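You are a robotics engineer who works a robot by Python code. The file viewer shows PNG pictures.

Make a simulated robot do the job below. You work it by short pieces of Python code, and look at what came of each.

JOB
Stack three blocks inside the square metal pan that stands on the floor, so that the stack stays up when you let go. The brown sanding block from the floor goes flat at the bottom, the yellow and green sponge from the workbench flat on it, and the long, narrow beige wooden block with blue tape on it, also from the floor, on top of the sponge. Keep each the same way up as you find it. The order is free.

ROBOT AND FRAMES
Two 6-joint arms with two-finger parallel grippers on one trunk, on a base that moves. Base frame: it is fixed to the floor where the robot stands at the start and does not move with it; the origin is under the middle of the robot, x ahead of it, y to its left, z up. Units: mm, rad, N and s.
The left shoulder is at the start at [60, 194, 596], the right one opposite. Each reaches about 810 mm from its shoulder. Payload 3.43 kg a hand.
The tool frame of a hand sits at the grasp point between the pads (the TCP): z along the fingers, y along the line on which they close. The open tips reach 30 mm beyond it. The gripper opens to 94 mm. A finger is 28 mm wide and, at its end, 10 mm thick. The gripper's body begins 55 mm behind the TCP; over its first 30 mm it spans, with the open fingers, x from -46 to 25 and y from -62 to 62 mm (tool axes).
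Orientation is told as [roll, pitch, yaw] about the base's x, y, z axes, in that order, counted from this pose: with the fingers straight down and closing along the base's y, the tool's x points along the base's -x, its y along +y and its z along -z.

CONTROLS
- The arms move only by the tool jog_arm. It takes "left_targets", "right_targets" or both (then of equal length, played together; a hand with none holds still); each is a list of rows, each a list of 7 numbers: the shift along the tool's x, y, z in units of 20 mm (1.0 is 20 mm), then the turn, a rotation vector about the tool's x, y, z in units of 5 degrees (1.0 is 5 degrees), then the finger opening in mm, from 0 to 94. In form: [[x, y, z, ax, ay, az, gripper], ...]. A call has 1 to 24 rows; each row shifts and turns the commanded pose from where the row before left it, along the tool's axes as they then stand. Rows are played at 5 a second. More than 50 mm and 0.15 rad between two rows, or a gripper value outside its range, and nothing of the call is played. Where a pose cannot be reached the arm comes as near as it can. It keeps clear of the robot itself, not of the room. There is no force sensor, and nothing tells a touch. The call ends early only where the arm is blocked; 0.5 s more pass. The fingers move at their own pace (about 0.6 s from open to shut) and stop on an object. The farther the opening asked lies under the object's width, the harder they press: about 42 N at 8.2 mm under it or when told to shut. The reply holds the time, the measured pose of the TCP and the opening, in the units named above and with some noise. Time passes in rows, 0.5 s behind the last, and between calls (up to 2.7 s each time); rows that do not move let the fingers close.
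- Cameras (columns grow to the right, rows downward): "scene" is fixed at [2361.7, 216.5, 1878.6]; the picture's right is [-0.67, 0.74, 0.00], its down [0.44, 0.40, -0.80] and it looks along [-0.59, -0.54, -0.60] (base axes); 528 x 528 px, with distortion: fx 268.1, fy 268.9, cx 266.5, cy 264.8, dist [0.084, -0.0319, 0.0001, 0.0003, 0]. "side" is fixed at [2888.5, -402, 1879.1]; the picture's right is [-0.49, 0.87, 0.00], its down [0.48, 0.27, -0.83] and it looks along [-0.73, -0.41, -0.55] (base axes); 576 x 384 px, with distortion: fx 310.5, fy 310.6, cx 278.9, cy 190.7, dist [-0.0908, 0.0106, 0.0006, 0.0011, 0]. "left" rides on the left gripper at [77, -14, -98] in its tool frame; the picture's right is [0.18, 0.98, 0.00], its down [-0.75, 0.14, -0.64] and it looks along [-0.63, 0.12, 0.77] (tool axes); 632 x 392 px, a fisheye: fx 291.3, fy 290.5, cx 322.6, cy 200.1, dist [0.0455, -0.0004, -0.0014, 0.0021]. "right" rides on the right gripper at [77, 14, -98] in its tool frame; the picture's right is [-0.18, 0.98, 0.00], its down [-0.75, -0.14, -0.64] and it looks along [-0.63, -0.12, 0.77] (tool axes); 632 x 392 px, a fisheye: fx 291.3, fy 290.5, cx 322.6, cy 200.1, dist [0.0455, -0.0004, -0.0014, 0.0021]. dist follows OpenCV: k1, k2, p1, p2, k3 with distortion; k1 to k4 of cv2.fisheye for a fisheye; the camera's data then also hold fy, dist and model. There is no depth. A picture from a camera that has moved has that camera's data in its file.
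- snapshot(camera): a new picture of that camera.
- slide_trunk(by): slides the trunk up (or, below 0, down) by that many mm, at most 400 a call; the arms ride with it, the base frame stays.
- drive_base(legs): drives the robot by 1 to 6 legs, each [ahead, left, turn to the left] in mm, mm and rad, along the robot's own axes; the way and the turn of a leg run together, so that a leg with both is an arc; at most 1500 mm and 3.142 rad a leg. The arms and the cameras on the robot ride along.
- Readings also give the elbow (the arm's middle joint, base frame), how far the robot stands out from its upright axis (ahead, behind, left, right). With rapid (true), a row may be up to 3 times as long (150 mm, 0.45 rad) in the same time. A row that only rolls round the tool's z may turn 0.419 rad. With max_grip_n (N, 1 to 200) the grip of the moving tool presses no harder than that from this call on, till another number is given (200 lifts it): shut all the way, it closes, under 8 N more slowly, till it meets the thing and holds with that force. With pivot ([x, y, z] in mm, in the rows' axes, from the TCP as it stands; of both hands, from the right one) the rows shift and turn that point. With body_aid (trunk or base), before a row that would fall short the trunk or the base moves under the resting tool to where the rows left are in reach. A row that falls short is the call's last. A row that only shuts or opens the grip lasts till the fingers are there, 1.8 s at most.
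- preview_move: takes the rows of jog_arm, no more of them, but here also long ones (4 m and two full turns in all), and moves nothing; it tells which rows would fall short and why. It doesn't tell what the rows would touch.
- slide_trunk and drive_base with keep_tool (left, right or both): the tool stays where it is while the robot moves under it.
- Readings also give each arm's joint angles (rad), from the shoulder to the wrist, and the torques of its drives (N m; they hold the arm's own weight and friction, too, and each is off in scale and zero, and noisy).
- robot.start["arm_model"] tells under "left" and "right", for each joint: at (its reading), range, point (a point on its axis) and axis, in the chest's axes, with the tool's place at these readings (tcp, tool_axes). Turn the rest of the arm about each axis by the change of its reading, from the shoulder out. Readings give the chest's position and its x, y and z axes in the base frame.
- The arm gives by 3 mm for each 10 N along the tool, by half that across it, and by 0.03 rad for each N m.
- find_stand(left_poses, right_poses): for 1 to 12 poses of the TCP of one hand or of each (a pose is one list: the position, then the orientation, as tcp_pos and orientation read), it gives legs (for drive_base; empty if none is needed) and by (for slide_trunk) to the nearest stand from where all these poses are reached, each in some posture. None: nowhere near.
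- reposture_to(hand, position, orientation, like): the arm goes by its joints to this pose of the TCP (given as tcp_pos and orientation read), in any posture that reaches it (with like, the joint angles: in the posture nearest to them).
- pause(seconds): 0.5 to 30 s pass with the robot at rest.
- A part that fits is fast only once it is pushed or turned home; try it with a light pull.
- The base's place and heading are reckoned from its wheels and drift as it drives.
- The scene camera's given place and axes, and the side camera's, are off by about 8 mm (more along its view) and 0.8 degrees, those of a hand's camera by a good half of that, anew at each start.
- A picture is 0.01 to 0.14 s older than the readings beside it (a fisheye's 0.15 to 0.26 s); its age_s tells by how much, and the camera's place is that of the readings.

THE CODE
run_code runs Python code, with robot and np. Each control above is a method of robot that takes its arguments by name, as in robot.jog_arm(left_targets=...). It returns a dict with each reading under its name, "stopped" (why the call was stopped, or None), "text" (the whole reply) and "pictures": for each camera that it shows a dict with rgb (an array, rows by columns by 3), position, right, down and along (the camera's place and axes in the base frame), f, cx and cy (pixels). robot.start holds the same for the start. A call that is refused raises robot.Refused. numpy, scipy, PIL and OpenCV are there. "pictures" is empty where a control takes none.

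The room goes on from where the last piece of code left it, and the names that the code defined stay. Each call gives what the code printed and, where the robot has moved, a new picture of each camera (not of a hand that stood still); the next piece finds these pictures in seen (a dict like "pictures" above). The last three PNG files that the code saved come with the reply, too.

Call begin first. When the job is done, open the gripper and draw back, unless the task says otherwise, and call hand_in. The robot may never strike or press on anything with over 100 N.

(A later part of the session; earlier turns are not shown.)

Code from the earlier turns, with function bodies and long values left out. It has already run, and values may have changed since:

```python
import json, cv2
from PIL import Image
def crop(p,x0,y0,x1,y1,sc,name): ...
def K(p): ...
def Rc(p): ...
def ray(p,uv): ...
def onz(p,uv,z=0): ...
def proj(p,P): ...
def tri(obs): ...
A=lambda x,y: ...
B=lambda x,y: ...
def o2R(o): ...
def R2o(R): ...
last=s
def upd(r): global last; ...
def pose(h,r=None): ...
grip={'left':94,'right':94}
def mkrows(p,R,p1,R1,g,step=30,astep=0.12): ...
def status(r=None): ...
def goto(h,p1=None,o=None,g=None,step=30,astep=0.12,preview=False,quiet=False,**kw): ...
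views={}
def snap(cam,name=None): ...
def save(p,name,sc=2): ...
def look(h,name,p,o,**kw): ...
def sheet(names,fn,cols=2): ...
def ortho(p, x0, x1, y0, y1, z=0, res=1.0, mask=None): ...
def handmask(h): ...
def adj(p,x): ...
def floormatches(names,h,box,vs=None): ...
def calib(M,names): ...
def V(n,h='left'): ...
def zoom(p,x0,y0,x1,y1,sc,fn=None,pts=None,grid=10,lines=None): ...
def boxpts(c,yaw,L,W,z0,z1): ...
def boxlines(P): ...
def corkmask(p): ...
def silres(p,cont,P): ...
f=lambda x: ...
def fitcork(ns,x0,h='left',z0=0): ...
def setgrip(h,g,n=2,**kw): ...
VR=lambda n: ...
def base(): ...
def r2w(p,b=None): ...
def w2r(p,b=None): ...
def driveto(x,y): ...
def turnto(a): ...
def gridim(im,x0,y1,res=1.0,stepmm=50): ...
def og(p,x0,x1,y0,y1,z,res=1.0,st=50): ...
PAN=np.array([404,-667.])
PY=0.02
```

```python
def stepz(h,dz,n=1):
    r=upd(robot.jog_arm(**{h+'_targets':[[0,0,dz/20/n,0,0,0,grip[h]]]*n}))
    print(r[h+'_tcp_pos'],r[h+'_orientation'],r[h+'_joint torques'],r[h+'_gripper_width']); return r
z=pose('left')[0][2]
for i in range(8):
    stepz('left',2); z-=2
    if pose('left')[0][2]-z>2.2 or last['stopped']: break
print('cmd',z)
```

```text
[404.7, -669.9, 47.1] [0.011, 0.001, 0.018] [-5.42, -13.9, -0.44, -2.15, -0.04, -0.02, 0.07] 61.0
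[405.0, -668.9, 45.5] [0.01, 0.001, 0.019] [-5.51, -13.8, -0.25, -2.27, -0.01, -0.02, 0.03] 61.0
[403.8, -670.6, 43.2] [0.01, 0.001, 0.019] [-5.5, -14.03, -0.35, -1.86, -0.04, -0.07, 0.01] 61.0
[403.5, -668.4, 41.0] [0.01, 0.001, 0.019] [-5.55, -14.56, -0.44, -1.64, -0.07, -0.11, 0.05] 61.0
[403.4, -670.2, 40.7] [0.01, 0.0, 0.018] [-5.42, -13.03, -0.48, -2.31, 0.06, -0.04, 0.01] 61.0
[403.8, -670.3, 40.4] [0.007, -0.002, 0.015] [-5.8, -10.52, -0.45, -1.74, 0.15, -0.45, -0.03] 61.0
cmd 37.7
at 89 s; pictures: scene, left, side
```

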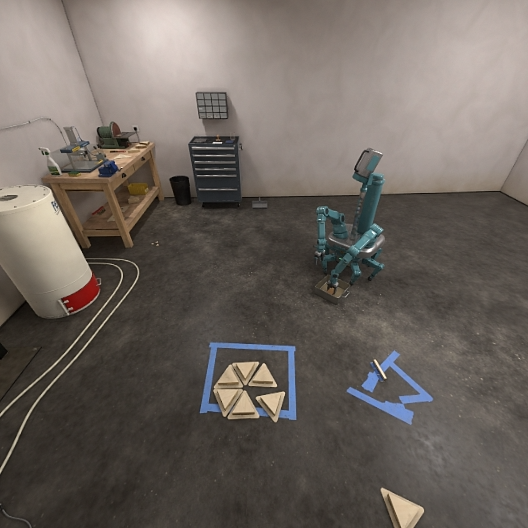

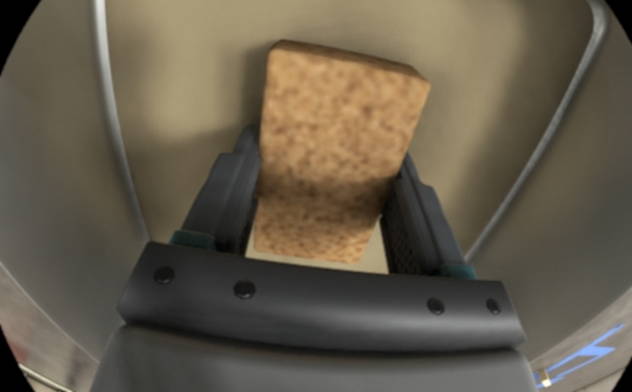

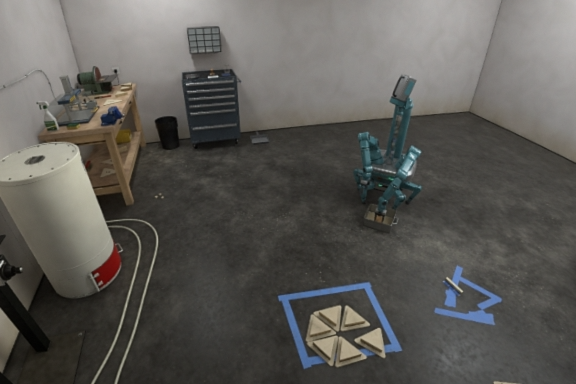

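```python
stepz('left',-1.5)
setgrip('left',90,3)
p,_=pose('left')
look('left','r1',[p[0],p[1],100],None,step=12)
look('left','r2',[p[0]-20,p[1],220],[0,0,0.02],step=25)
snap('right','r3')
sheet(['r1','r2','r3'],'a.png')
Image.fromarray(np.hstack([og(q,250,560,-820,-510,31,0.6) for q in [V('r2'),VR('r3')]])).save('b.png')
```

```text
[403.9, -670.5, 40.5] [0.004, 0.001, 0.02] [-5.57, -13.57, -0.46, -1.87, 0.03, -0.06, -0.02] 61.0
width 90.0 [403.4, -669.5, 38.8] [0.012, 0.006, 0.017]
left at [ 403.4 -668.8  100.5] [0.012, 0.004, 0.017] err [0.  0.7 0.5] w 90.0
left at [ 385.8 -670.6  218.9] [-0.003, -0.002, 0.026] err [ 2.4 -1.1 -1.1] w 90.0
at 95 s; pictures: scene, left, side, a.png, b.png
```

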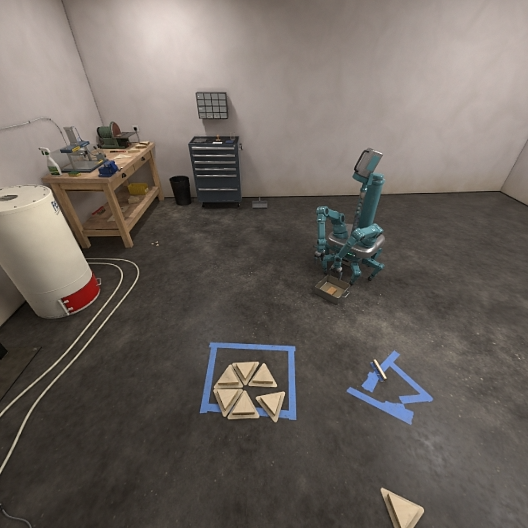

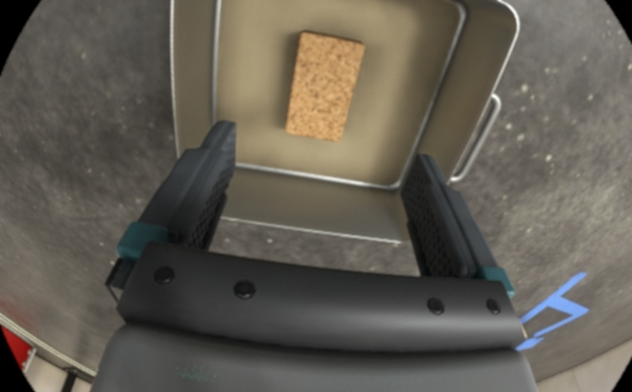

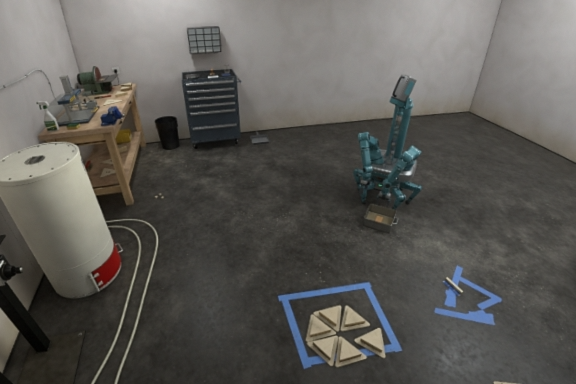

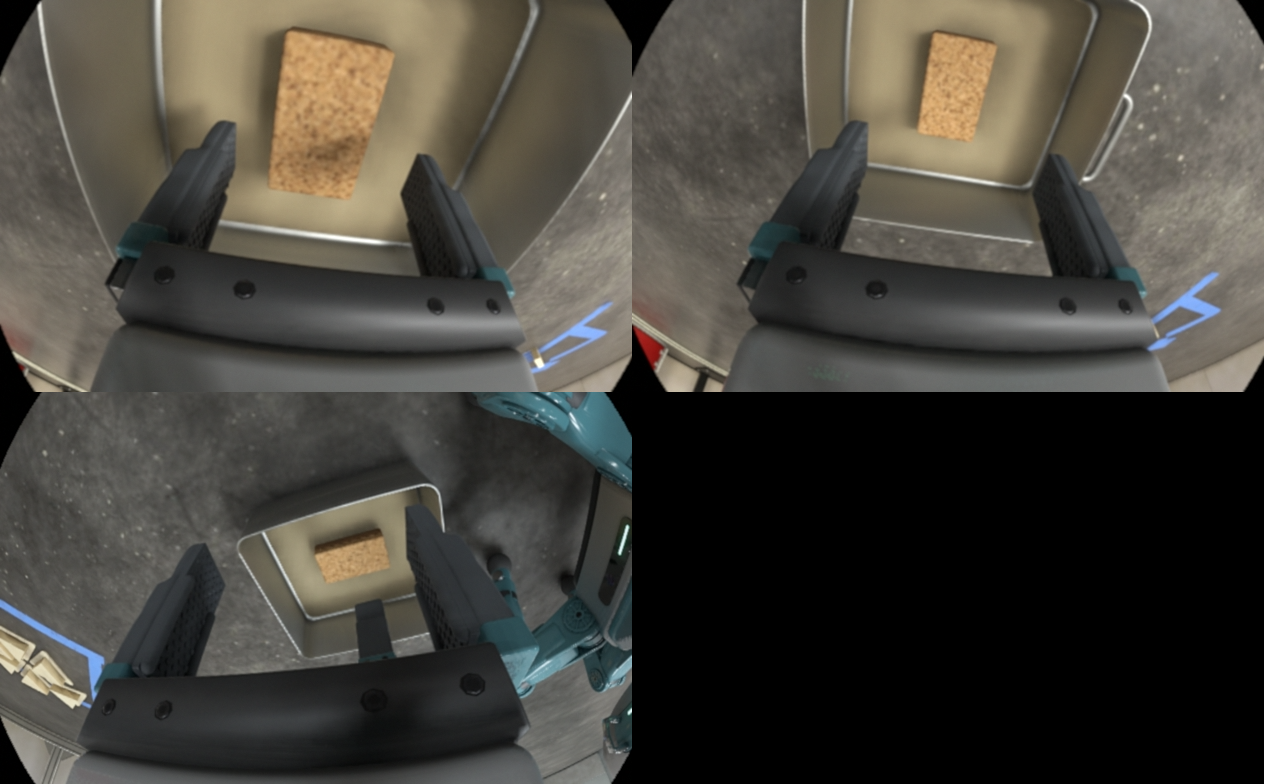

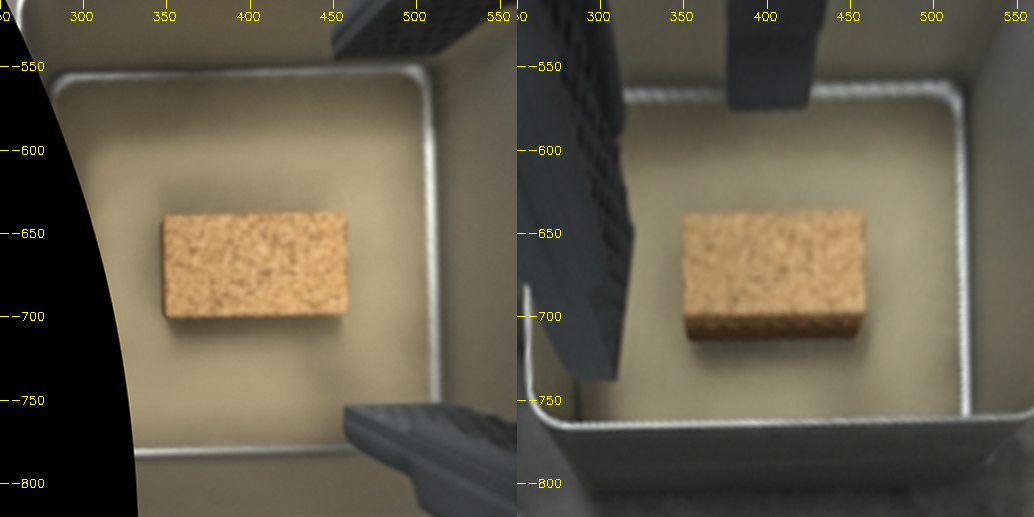

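```python
goto('left',r2w([380,150,380]),[0,0,base()[2]],g=94)
goto('right',r2w([380,-200,380]),[0,0,base()[2]])
driveto(-150,-740); driveto(-100,-1450); turnto(-0.81); driveto(560,-2080)
upd(robot.slide_trunk(by=400)); upd(robot.slide_trunk(by=160)); status()
```

```text
left at [ 316.7 -573.9  381.3] [-0.002, -0.003, 0.017] err [-4.3  1.1  1.3] w 94.0
right at [ 327.3 -925.9  382.3] [0.004, 0.0, 0.006] err [-0.3 -1.   2.3] w 93.9
base [-146.2, -741.3, 0.017]
base [-104.9, -1442.5, 0.015]
base [-107.4, -1439.6, -0.817]
base [557.6, -2073.0, -0.803]
left [929.3, -2234.3, 940.2] [-0.003, -0.003, -0.803] w 94.0 q [-0.108, 0.611, 0.0, 2.281, -0.909, 0.445, 0.974]
right [680.1, -2483.0, 941.5] [0.001, 0.005, -0.806] w 93.9 q [0.019, 0.567, 0.0, 2.265, -0.873, 0.461, 0.805]
base [557.6, -2072.9, -0.803] chest [559.0, -2072.9, 1155.9] trunk [-585.0, 5.0] out [434.0, 316.0, 353.0, 355.0] t 136.5
at 137 s; pictures: scene, right, left, side
```

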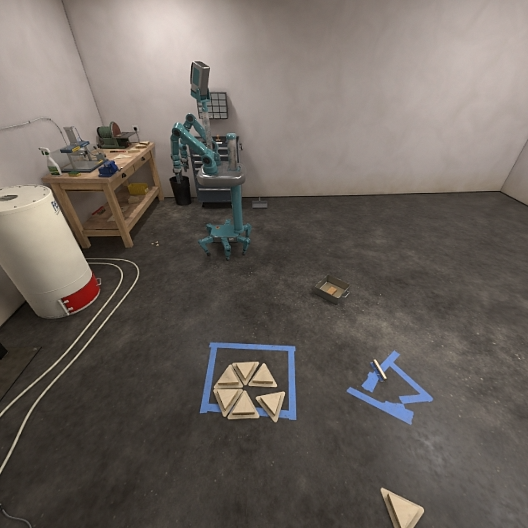

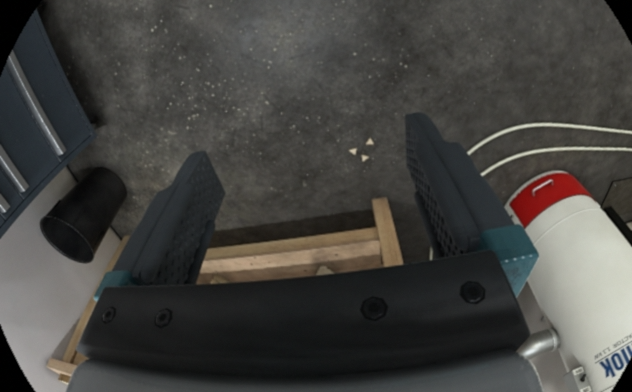

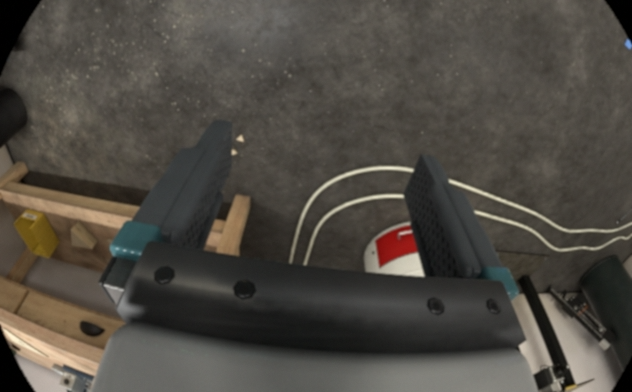

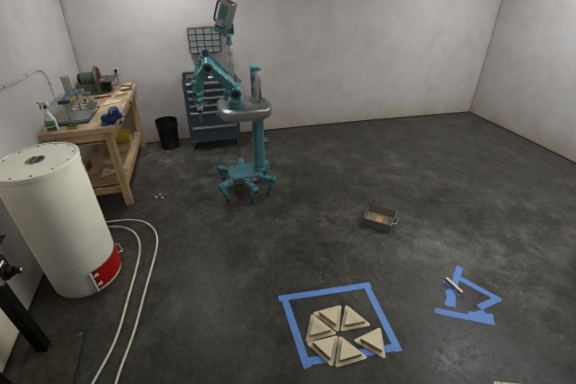

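```python
views['f1']=seen['left'];views['f2']=seen['right']
hd=base()[2]
Image.fromarray(np.hstack([og(q,700,2200,-3600,-2000,0,2.5,200) for q in [V('f1'),VR('f2')]])).save('b.png')
look('left','h1',r2w([430,200,1300]),[0,-0.6,hd])
look('right','h2',r2w([430,-200,1300]),[0,-0.6,hd+0.2])
save(views['h1'],'a.png');save(views['h2'],'c.png');status()
```

```text
left at [  999.7 -2245.9  1299. ] [-0.001, -0.598, -0.805] err [-0.4 -2.5 -1. ] w 94.0
right at [  710.1 -2520.4  1299. ] [-0.004, -0.596, -0.598] err [-2.3  0.8 -1. ] w 93.9
left [999.8, -2245.9, 1298.8] [-0.001, -0.598, -0.807] w 94.0 q [-0.389, -0.131, 0.0, 1.918, -0.618, 0.962, 0.536]
right [710.2, -2520.4, 1298.6] [-0.002, -0.599, -0.6] w 93.9 q [-0.304, -0.164, 0.0, 1.913, -0.438, 0.915, 0.182]
base [557.6, -2072.9, -0.803] chest [558.9, -2073.0, 1155.8] trunk [-585.0, 5.0] out [466.0, 316.0, 376.0, 377.0] t 143.5
at 144 s; pictures: scene, right, left, side, b.png, a.png, c.png
```

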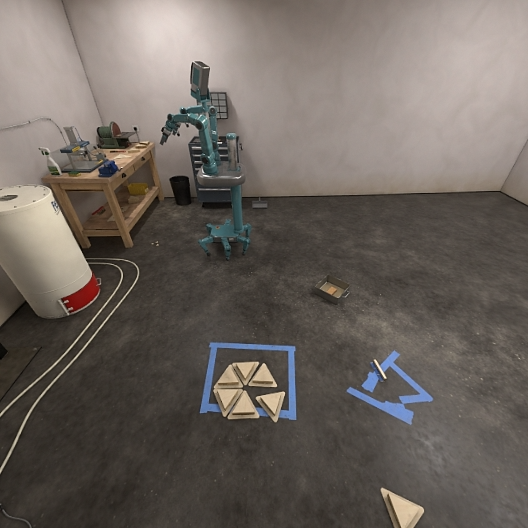

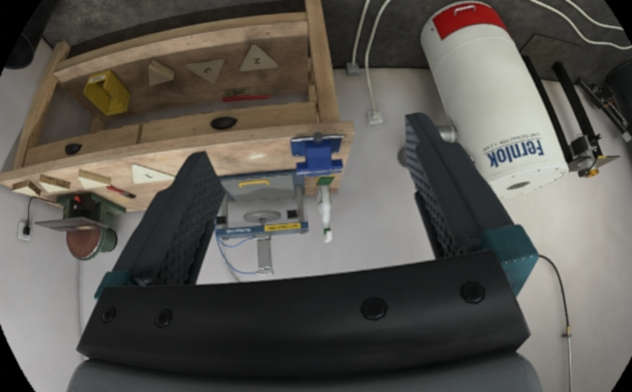

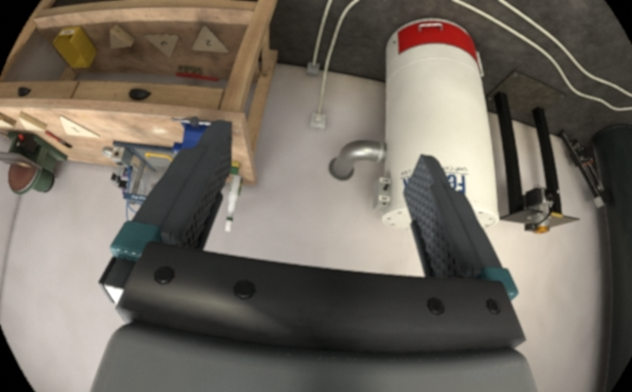

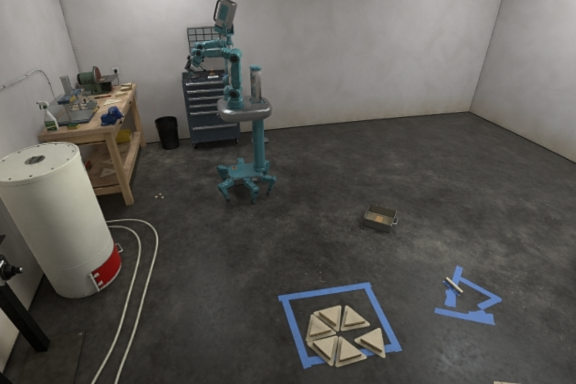

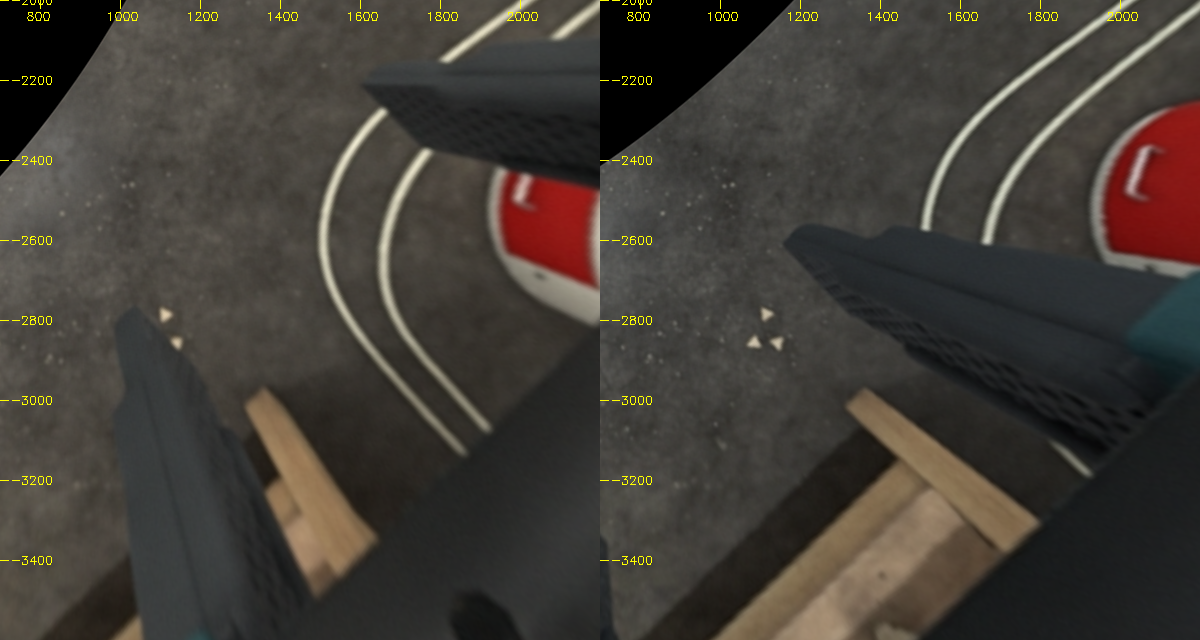

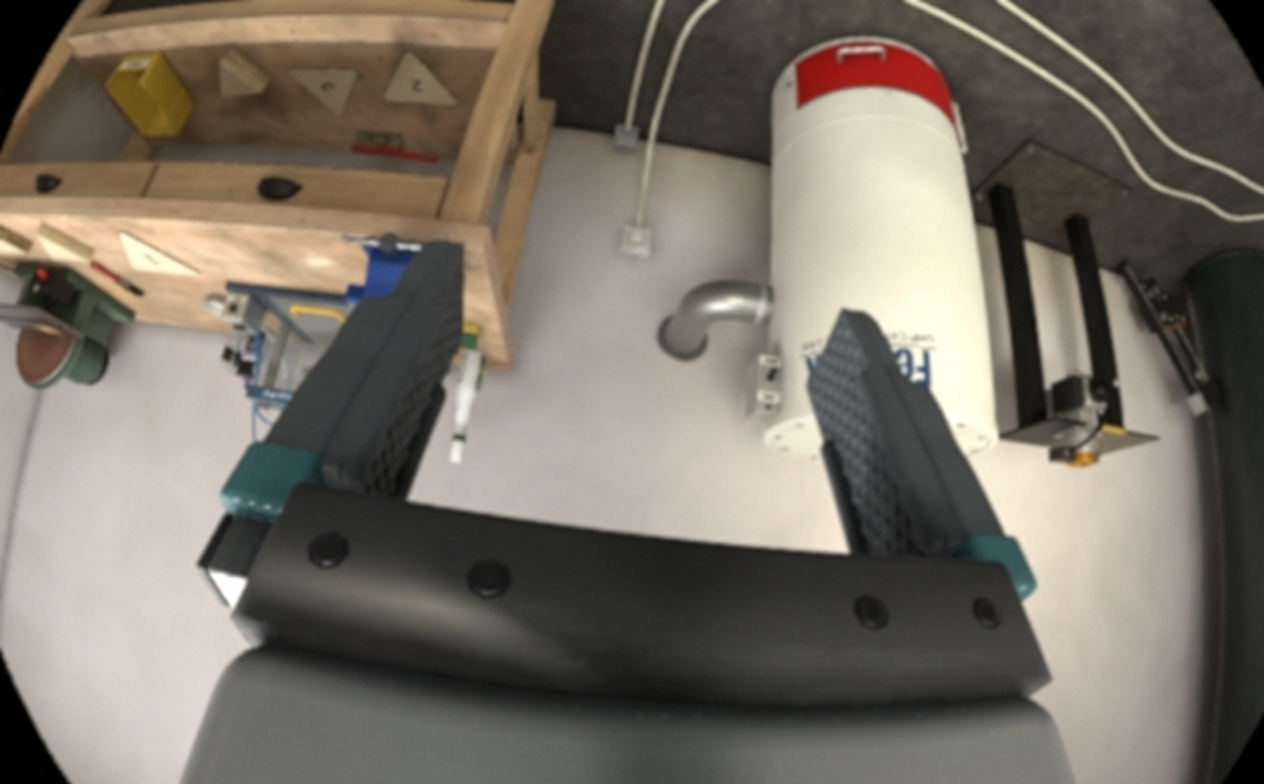

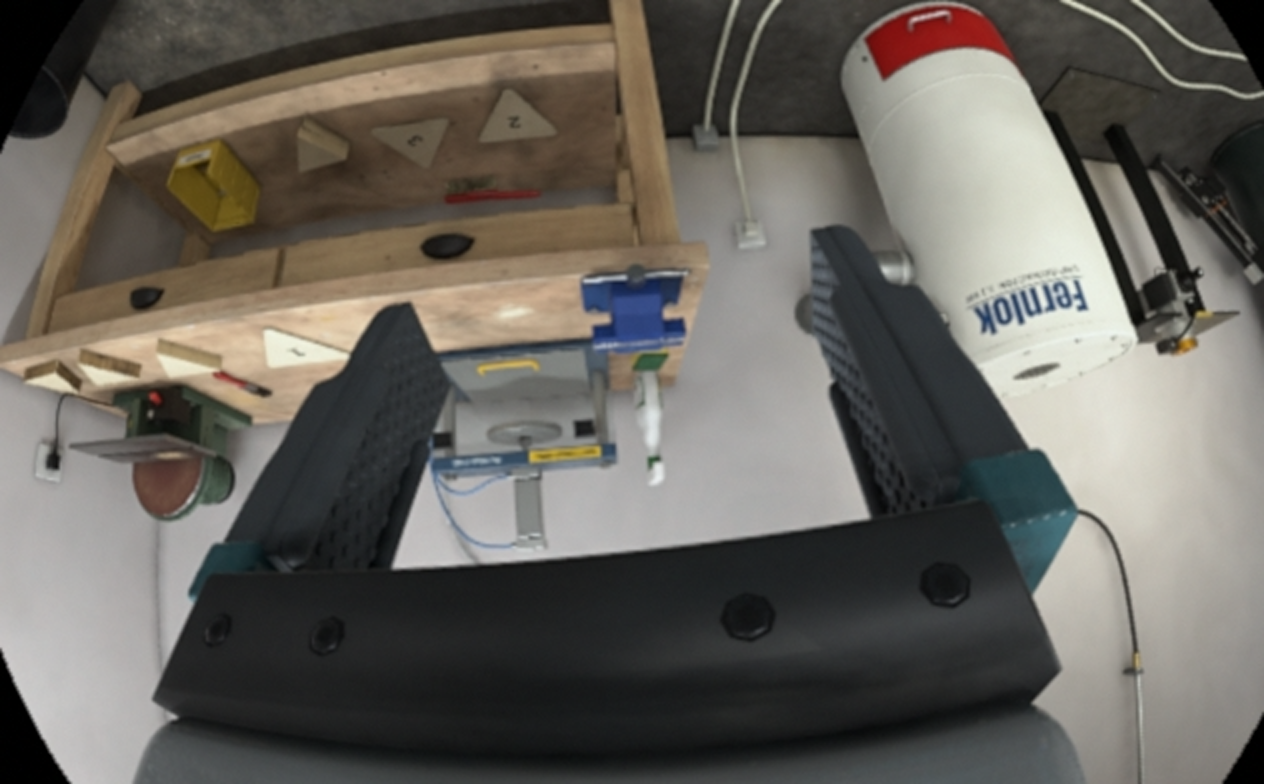

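```python
B0=base().copy()   # bench-side reference frame
print('corner',tri([(V('h1'),(245,113)),(VR('h2'),(353,122))]))
X,e=tri([(V('h1'),(235,170)),(VR('h2'),(325,181))]);print('sponge',w2r(X),e)
for n,a,b in [('corner',(245,113),(353,122)),('corner top',(247,123),(355,133)),('back corner',(255,184),(338,193)),('spray top',(228,230),(328,242)),('vise knob',(195,120),(318,136))]:
    X,e=tri([(V('h1'),a),(VR('h2'),b)]);print(n,w2r(X),e)
upd(robot.drive_base(legs=[[480,0,0]])); status()
hd=base()[2]
look('left','h3',r2w([560,200,1250]),[0,-0.35,hd-0.35])
look('right','h4',r2w([580,-130,1300]),[0,-0.25,hd+0.1])
save(views['h3'],'a.png');save(views['h4'],'b.png')
```

```text
corner (array([ 1359.3, -2912.4,   832.3]), [array([-0.1,  0.5]), array([-0. , -0.5])])
sponge [1586.   -83.6  887. ] [array([-0. ,  0.2]), array([-0. , -0.2])]
corner [1160.8   -6.3  832.3] [array([-0.1,  0.5]), array([-0. , -0.5])]
corner top [1193.6    2.1  854.3] [array([-0.2,  1.3]), array([-0. , -1.3])]
back corner [1780.8   -3.6  885.4] [array([-0.2,  1.3]), array([-0.1, -1.3])]
spray top [1727.2  -89.  1150.1] [array([-0.1,  0.6]), array([-0. , -0.6])]
vise knob [1080.7 -136.2  923.2] [array([ 0., -0.]), array([0., 0.])]
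left [1322.0, -2586.7, 1299.3] [0.001, -0.6, -0.81] w 94.0 q [-0.389, -0.131, 0.0, 1.92, -0.618, 0.962, 0.538]
right [1033.5, -2861.2, 1298.5] [0.002, -0.602, -0.605] w 93.9 q [-0.3, -0.164, 0.0, 1.915, -0.436, 0.909, 0.18]
base [886.9, -2413.0, -0.809] chest [883.6, -2413.4, 1155.3] trunk [-585.0, 5.0] out [464.0, 318.0, 375.0, 378.0] t 150.8
left at [ 1419.  -2681.1  1248. ] [0.0, -0.347, -1.163] err [ 0.9 -0.9 -2. ] w 94.0
right at [ 1196.7 -2920.3  1300.6] [0.001, -0.249, -0.712] err [3.3 2.3 0.6] w 93.9
at 156 s; pictures: scene, right, left, side, a.png, b.png
```

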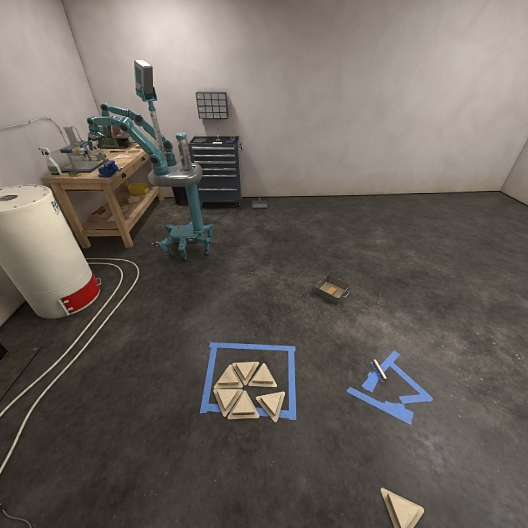

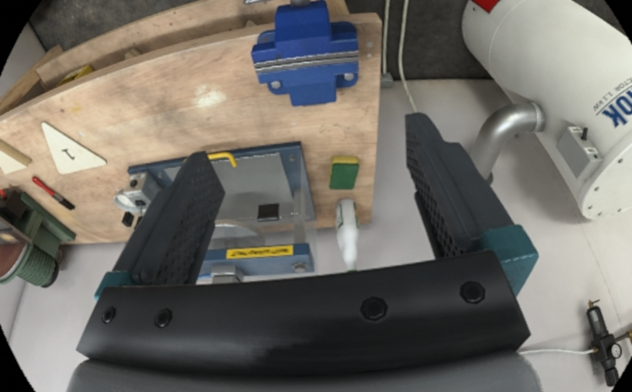

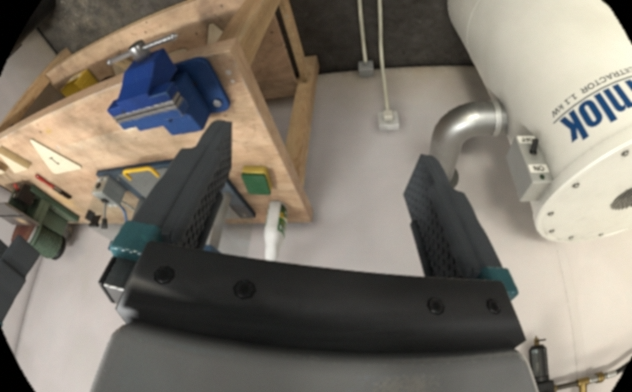

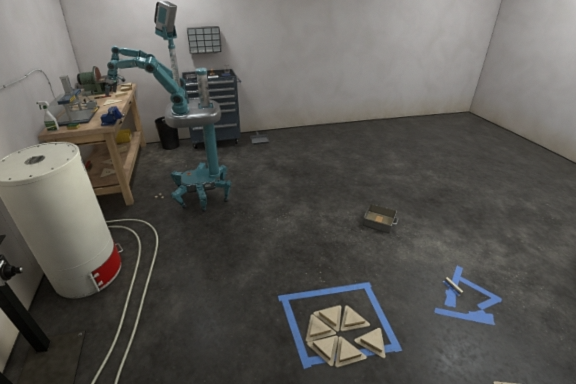

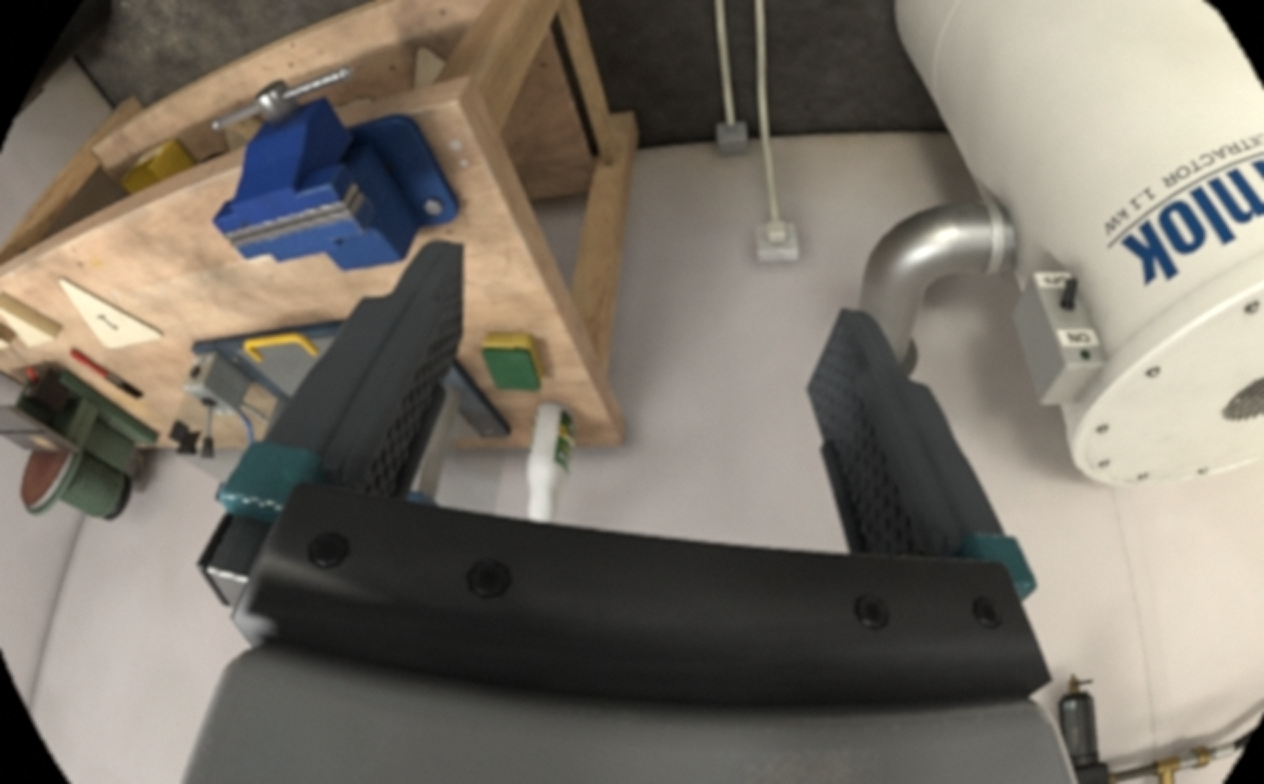

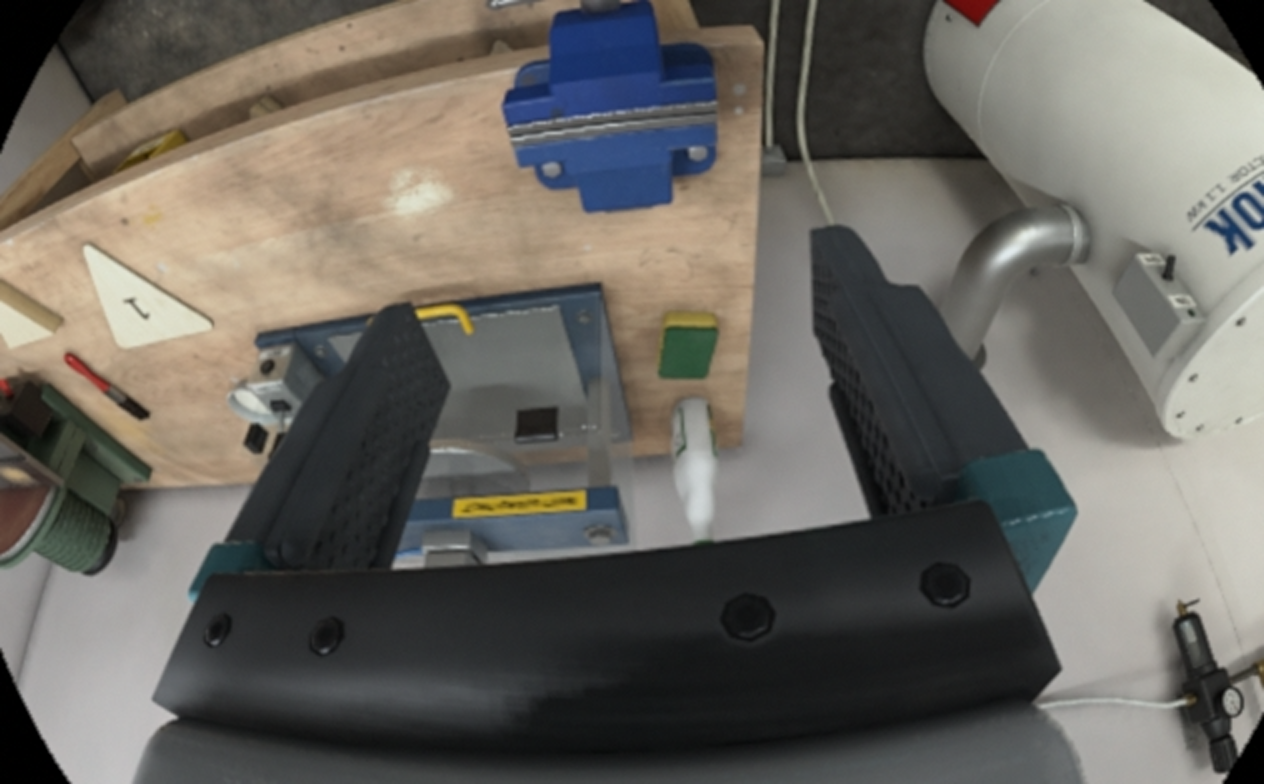

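```python
B1=base().copy()
def T2(n,a,b,va='h3',vb='h4'):
    X,e=tri([(V(va),np.array(a)/2-.25),(VR(vb),np.array(b)/2-.25)]);print(n,w2r(X,B1),e);return X
T2('sp near-right',(484,349),(663,326));T2('sp near-left',(531,349),(718,328));T2('sp far-left',(541,388),(707,378));T2('sp far-right',(497,388),(659,377))
T2('bench corner',(461,97),(763,44));T2('bench back corner',(623,443),(742,447))
T2('vise jaw left',(360,212),(716,116));T2('vise jaw right',(232,240),(511,137));T2('vise back left',(395,265),(671,204));T2('bolt',(432,207),(698,154))
T2('press base far left',(510,434),(632,440));T2('press base near right',(193,345),(258,335));T2('tri1',(162,333),(213,326))
T2('vise knob',(272,98),(600,0))
def orthoR(p,B,a0,a1,l0,l1,z,res=1.0,st=50):
    # up=ahead, left=left
    aa=np.arange(a1,a0,-res);ll=np.arange(l1,l0,-res);L,Aa=np.meshgrid(ll,aa)
    c,s_=np.cos(B[2]),np.sin(B[2])
    W=np.c_[(B[0]+c*Aa-s_*L).ravel(),(B[1]+s_*Aa+c*L).ravel(),np.full(L.size,z)]
    uv=proj(p,W).reshape(*L.shape,2).astype(np.float32)
    im=cv2.remap(p['rgb'],uv[...,0],uv[...,1],cv2.INTER_CUBIC)
    for l in np.arange(np.ceil(l0/st)*st,l1,st):
        u=int((l1-l)/res);cv2.line(im,(u,0),(u,8),(255,255,0),1);cv2.putText(im,str(int(l)),(u-14,20),0,0.4,(255,255,0),1)
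    for a in np.arange(np.ceil(a0/st)*st,a1,st):
        v=int((a1-a)/res);cv2.line(im,(0,v),(8,v),(255,255,0),1);cv2.putText(im,str(int(a)),(10,v+4),0,0.4,(255,255,0),1)
    return im
Image.fromarray(np.hstack([orthoR(q,B1,550,1400,-450,150,880) for q in [V('h3'),VR('h4')]])).save('a.png')
Image.fromarray(np.hstack([zoom(V('h3'),180,140,330,290,4),zoom(VR('h4'),260,130,410,280,4)])).save('b.png')
```

```text
sp near-right [1003.8 -115.8  898.6] [array([-0.2, -0.8]), array([0.3, 0.8])]
sp near-left [1009.3  -50.7  901.8] [array([0., 0.]), array([-0., -0.])]
sp far-left [1095.9  -65.3  907.7] [array([0.1, 0.6]), array([-0.2, -0.6])]
sp far-right [1084.1 -127.4  910.3] [array([-0., -0.]), array([0., 0.])]
bench corner [674.8  -7.6 873.1] [array([0.4, 1.1]), array([-0.2, -1.2])]
bench back corner [1335.5   -2.5  876. ] [array([0.2, 0.8]), array([-0.2, -0.8])]
vise jaw left [684.5 -65.3 996.2] [array([-0.4, -0.8]), array([0.3, 1. ])]
vise jaw right [ 679.  -208.1 1001.5] [array([-0. , -0.1]), array([0. , 0.1])]
vise back left [781.4 -99.8 960.8] [array([0., 0.]), array([-0., -0.])]
bolt [767.2 -70.2 902.9] [array([0.3, 0.7]), array([-0.2, -0.8])]
press base far left [1258.8 -180.5  892.7] [array([0.1, 0.3]), array([-0.1, -0.3])]
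press base near right [ 936.9 -643.   891.6] [array([-0.2, -0.5]), array([0.3, 0.6])]
tri1 [ 913.7 -717.5  878.5] [array([0.1, 0.3]), array([-0.2, -0.4])]
vise knob [ 604.2 -138.5  930.4] [array([1.8, 3.5]), array([-1. , -4.4])]
at 156 s; pictures: a.png, b.png
```

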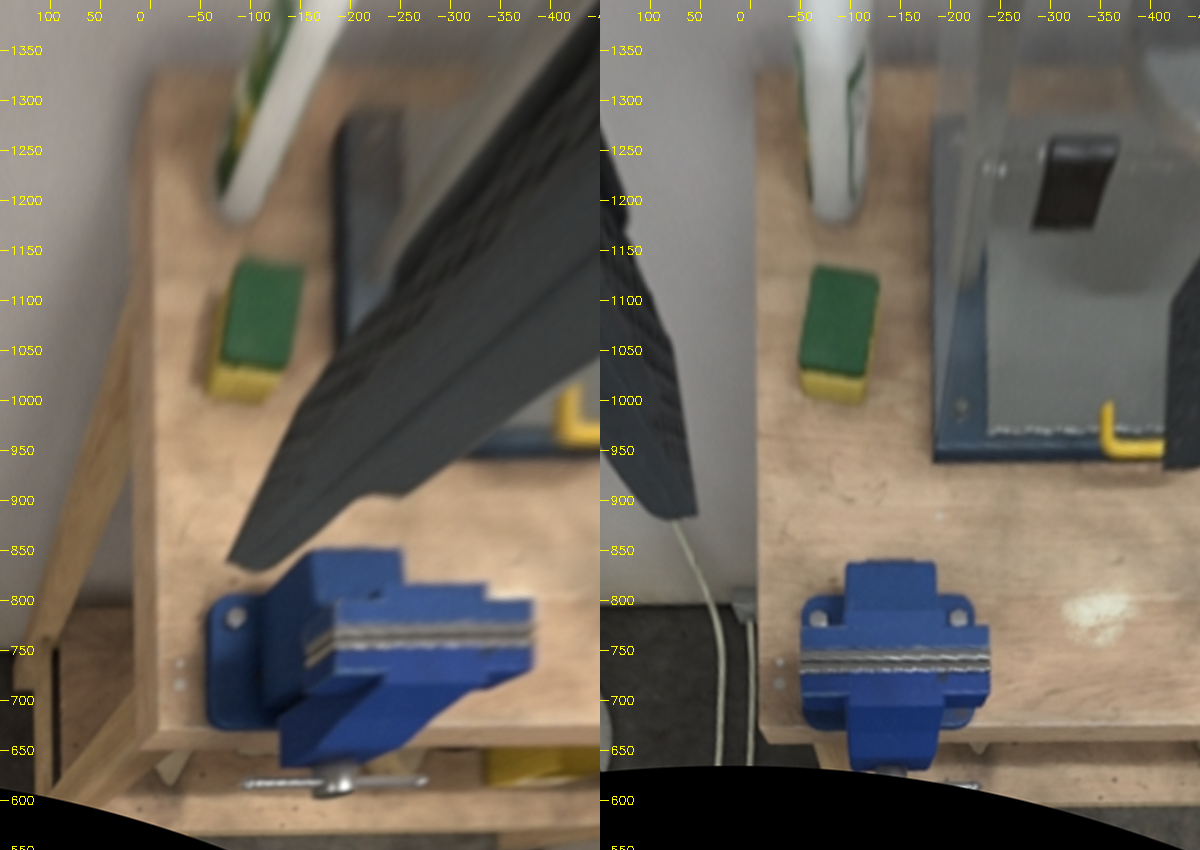

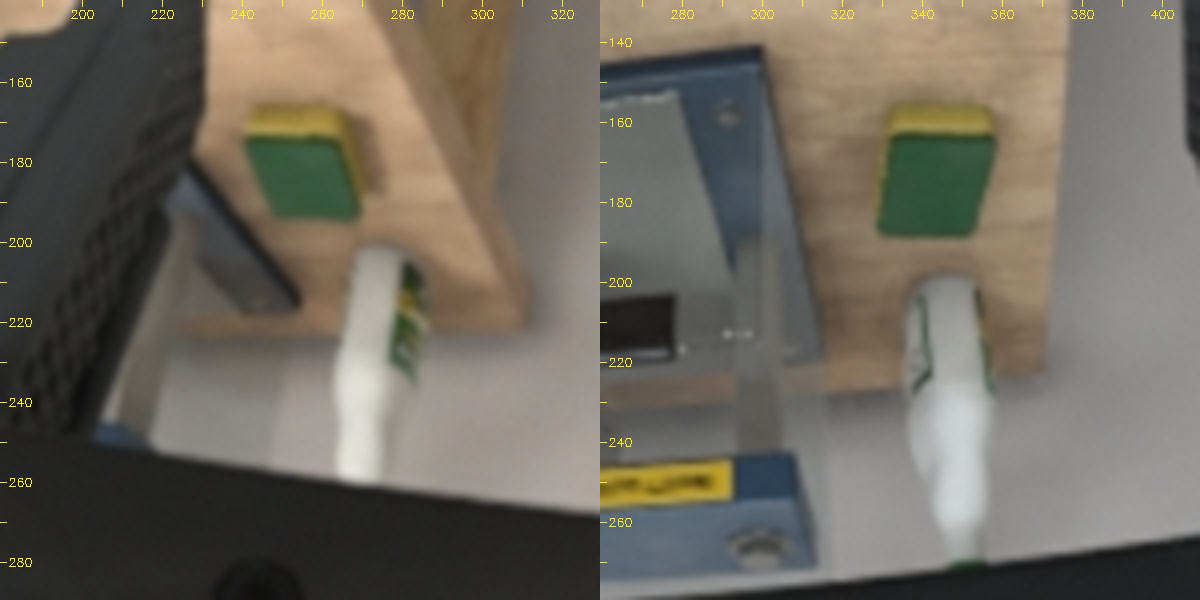

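```python
print('feet',onz(V('c5'),[(506,128),(560,200)],20))
Bq=np.array([-56.3,-732.2,0.019])
print([w2r(x,Bq) for x in onz(VR('q1'),[(540,182),(613,188)],20)])
hd=base()[2]
look('left','k1',r2w([470,220,1150]),[0,0.35,hd])
look('right','k2',r2w([450,-220,1150]),[0,0.35,hd])
Image.fromarray(np.hstack([orthoR(q,B1,-400,900,-500,600,0,2.0,100) for q in [V('k1'),VR('k2')]])).save('a.png')
crop(seen['side'],130,0,290,240,4,'b.png')
```

```text
feet [[212.4 136.6  20. ]
 [ 14.9 244.4  20. ]]
[array([208.8, 145.3,  20. ]), array([ 15. , 255.5,  20. ])]
left at [ 1372.  -2602.8  1152.4] [-0.004, 0.356, -0.811] err [ 1.3 -1.4  2.4] w 94.0
right at [ 1037.8 -2892.2  1148.6] [0.003, 0.345, -0.804] err [-0.7 -1.5 -1.4] w 93.9
at 162 s; pictures: scene, right, left, side, a.png, b.png
```

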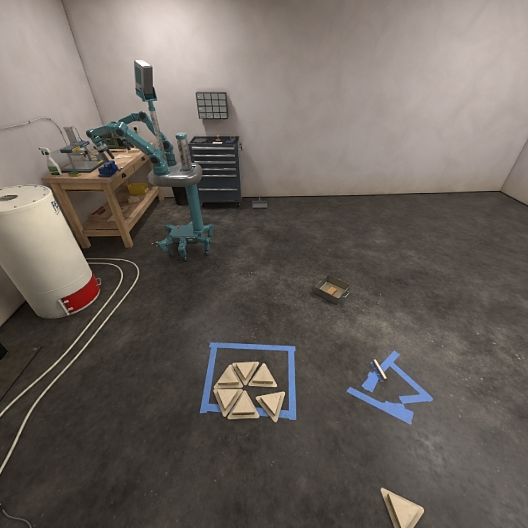

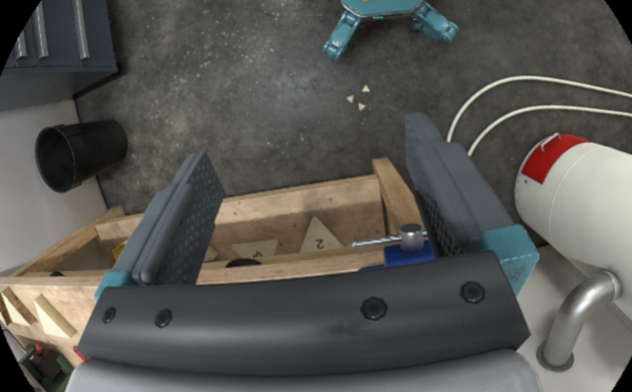

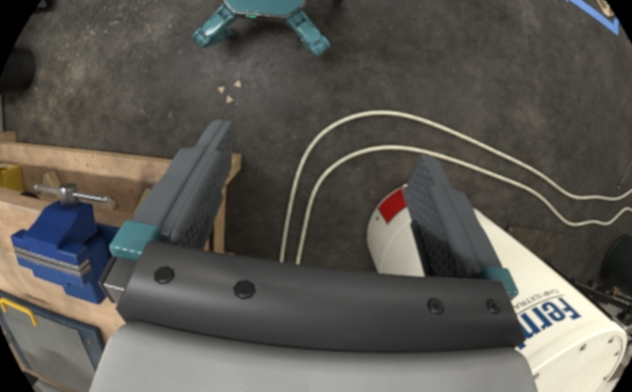

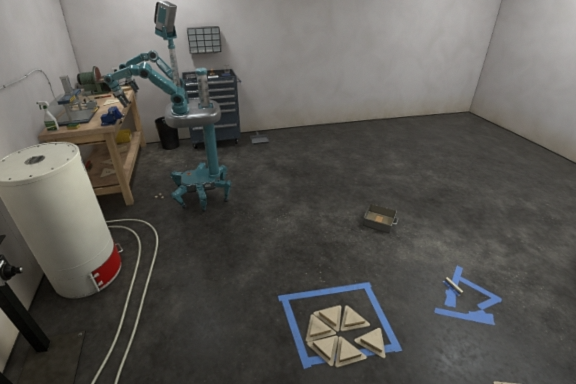

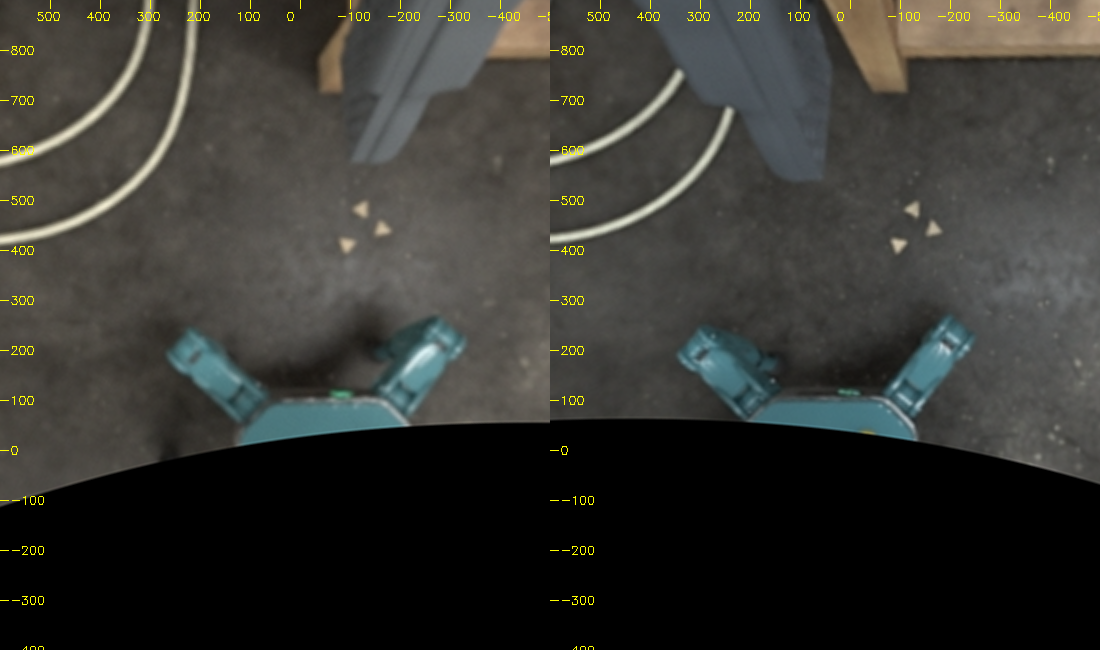

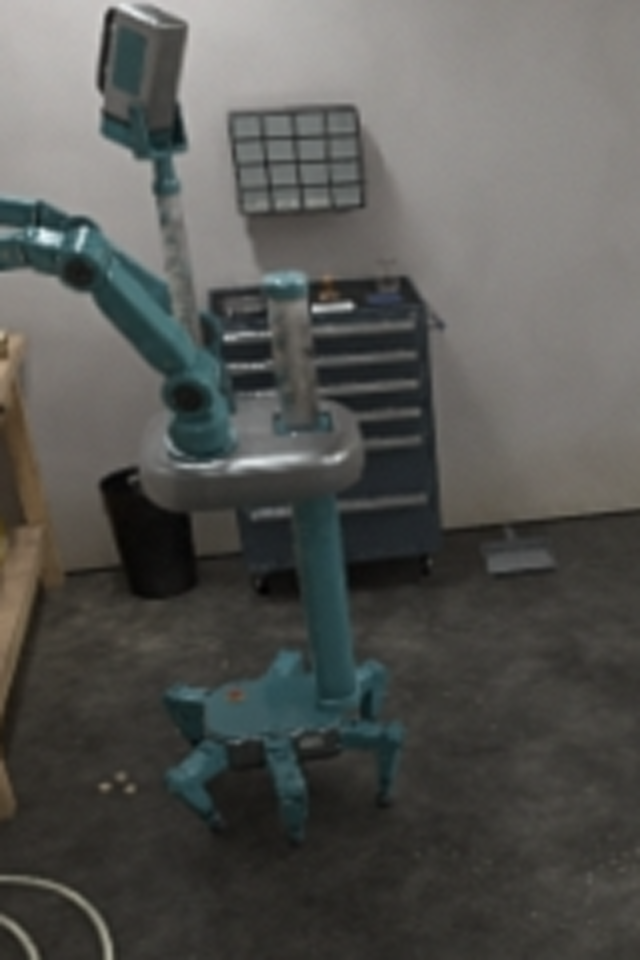

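```python
chips=np.array([(411,-95),(443,-166),(483,-122.)])
cab=np.array([(420,700),(425,600),(430,560),(450,470),(490,380),(550,300),(620,255),(700,228),(800,215.)])
cab=np.vstack([np.linspace(a,b,8) for a,b in zip(cab[:-1],cab[1:])])
feet=np.array([(209,145),(15,252),(-200,170),(-200,-170),(15,-252),(209,-145.)])
plat=np.array([(190,200),(120,280),(-250,280),(-250,-280),(120,-280),(190,-200.)])
benchpts=np.vstack([np.linspace((672,-5),(672,-600),30),np.linspace((595,-60),(595,-220),8),np.linspace((672,-5),(1000,-5),15)])
def ev(a,l,th,tilt):
    R=np.array([[np.cos(th),-np.sin(th)],[np.sin(th),np.cos(th)]]);T=lambda x:x@R.T+[a,l]
    F=T(feet).astype(np.float32);Pl=T(plat).astype(np.float32)
    dch=min(-cv2.pointPolygonTest(F,tuple(map(float,c)),True) for c in chips)-42
    dfc=np.min(np.linalg.norm(F[:,None]-chips[None],axis=2))-42
    dcb=min(-cv2.pointPolygonTest(F,tuple(map(float,c)),True) for c in cab[::3])-32
    db=min(-cv2.pointPolygonTest(Pl,tuple(map(float,c)),True) for c in benchpts[::2])
    sh=T(np.array([[60,-194.]]))[0]
    w=np.array([1048,-90])-205*np.sin(tilt)*np.array([np.cos(-.12),np.sin(-.12)])
    return dch,dfc,dcb,db,np.linalg.norm(w-sh)
for tilt in (0,0.17,0.3,0.45):
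    best=[]
    for th in np.radians(np.arange(0,100,10)):
        for a in range(180,420,10):
            for l in range(40,260,10):
                R=np.array([[np.cos(th),-np.sin(th)],[np.sin(th),np.cos(th)]]);sh=R@[60,-194]+[a,l]
                if np.linalg.norm(np.array([1048,-90])-205*np.sin(tilt)*np.array([np.cos(-.12),np.sin(-.12)])-sh)>570: continue
                e=ev(a,l,th,tilt); best.append((min(e[0]+15,e[1],e[2],e[3]-20),a,l,round(np.degrees(th)),np.round(e).tolist()))
    best.sort(reverse=True);print(tilt,*best[:3],sep='\n')
```

```text
0
(11.092167119329865, 330, 170, 40, [5.0, 69.0, 11.0, 67.0, 568.0])
(10.352942233955773, 330, 160, 40, [-5.0, 59.0, 18.0, 59.0, 565.0])
(9.939410357229306, 320, 160, 50, [-5.0, 48.0, 14.0, 72.0, 567.0])
0.17
(29.629200464687507, 300, 170, 40, [15.0, 61.0, 34.0, 86.0, 562.0])
(27.645624792369418, 300, 180, 40, [24.0, 69.0, 28.0, 93.0, 565.0])
(26.353165369096907, 310, 170, 40, [11.0, 67.0, 26.0, 79.0, 552.0])
0.3
(48.90545869541924, 270, 180, 40, [34.0, 55.0, 51.0, 113.0, 568.0])
(44.994181382138564, 260, 170, 50, [33.0, 84.0, 45.0, 124.0, 568.0])
(42.96651388202169, 280, 180, 40, [31.0, 59.0, 43.0, 106.0, 558.0])
0.45
(62.47741468054295, 230, 170, 50, [47.0, 75.0, 66.0, 147.0, 568.0])
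(59.51997155506125, 250, 190, 40, [50.0, 60.0, 60.0, 133.0, 562.0])
(57.61049604888626, 240, 170, 50, [43.0, 77.0, 58.0, 140.0, 559.0])
at 162 s; pictures: none, as the robot has not moved
```

```python
goto('right',r2w([400,-250,1280]),[0,0.0,hd])
goto('left',r2w([430,120,1180]),[0,0.5,hd])
turnto(B1[2]+np.radians(45))
t=r2w([0,175,0],B1);driveto(*t[:2])
t=r2w([180,175,0],B1);driveto(*t[:2])
print(w2r([*base()[:2],0],B1),np.degrees(base()[2]-B1[2]))
upd(robot.pause(seconds=0.5));snap('left','k3');snap('right','k4')
Image.fromarray(np.hstack([orthoR(q,B1,-200,1000,-500,700,0,2.0,100) for q in [V('k3'),VR('k4')]])).save('a.png')
```

```text
right at [  983.3 -2870.3  1282.4] [-0.005, 0.002, -0.81] err [1.  4.9 2.4] w 93.9
left at [ 1268.3 -2642.9  1175.3] [0.0, 0.498, -0.803] err [-2.4 -1.4 -4.7] w 94.0
base [886.4, -2414.0, -0.025]
base [1013.0, -2295.7, -0.026]
base [1130.5, -2416.7, -0.029]
[170.5 173.7   0. ] 44.69070802020421
at 177 s; pictures: scene, right, left, side, a.png
```

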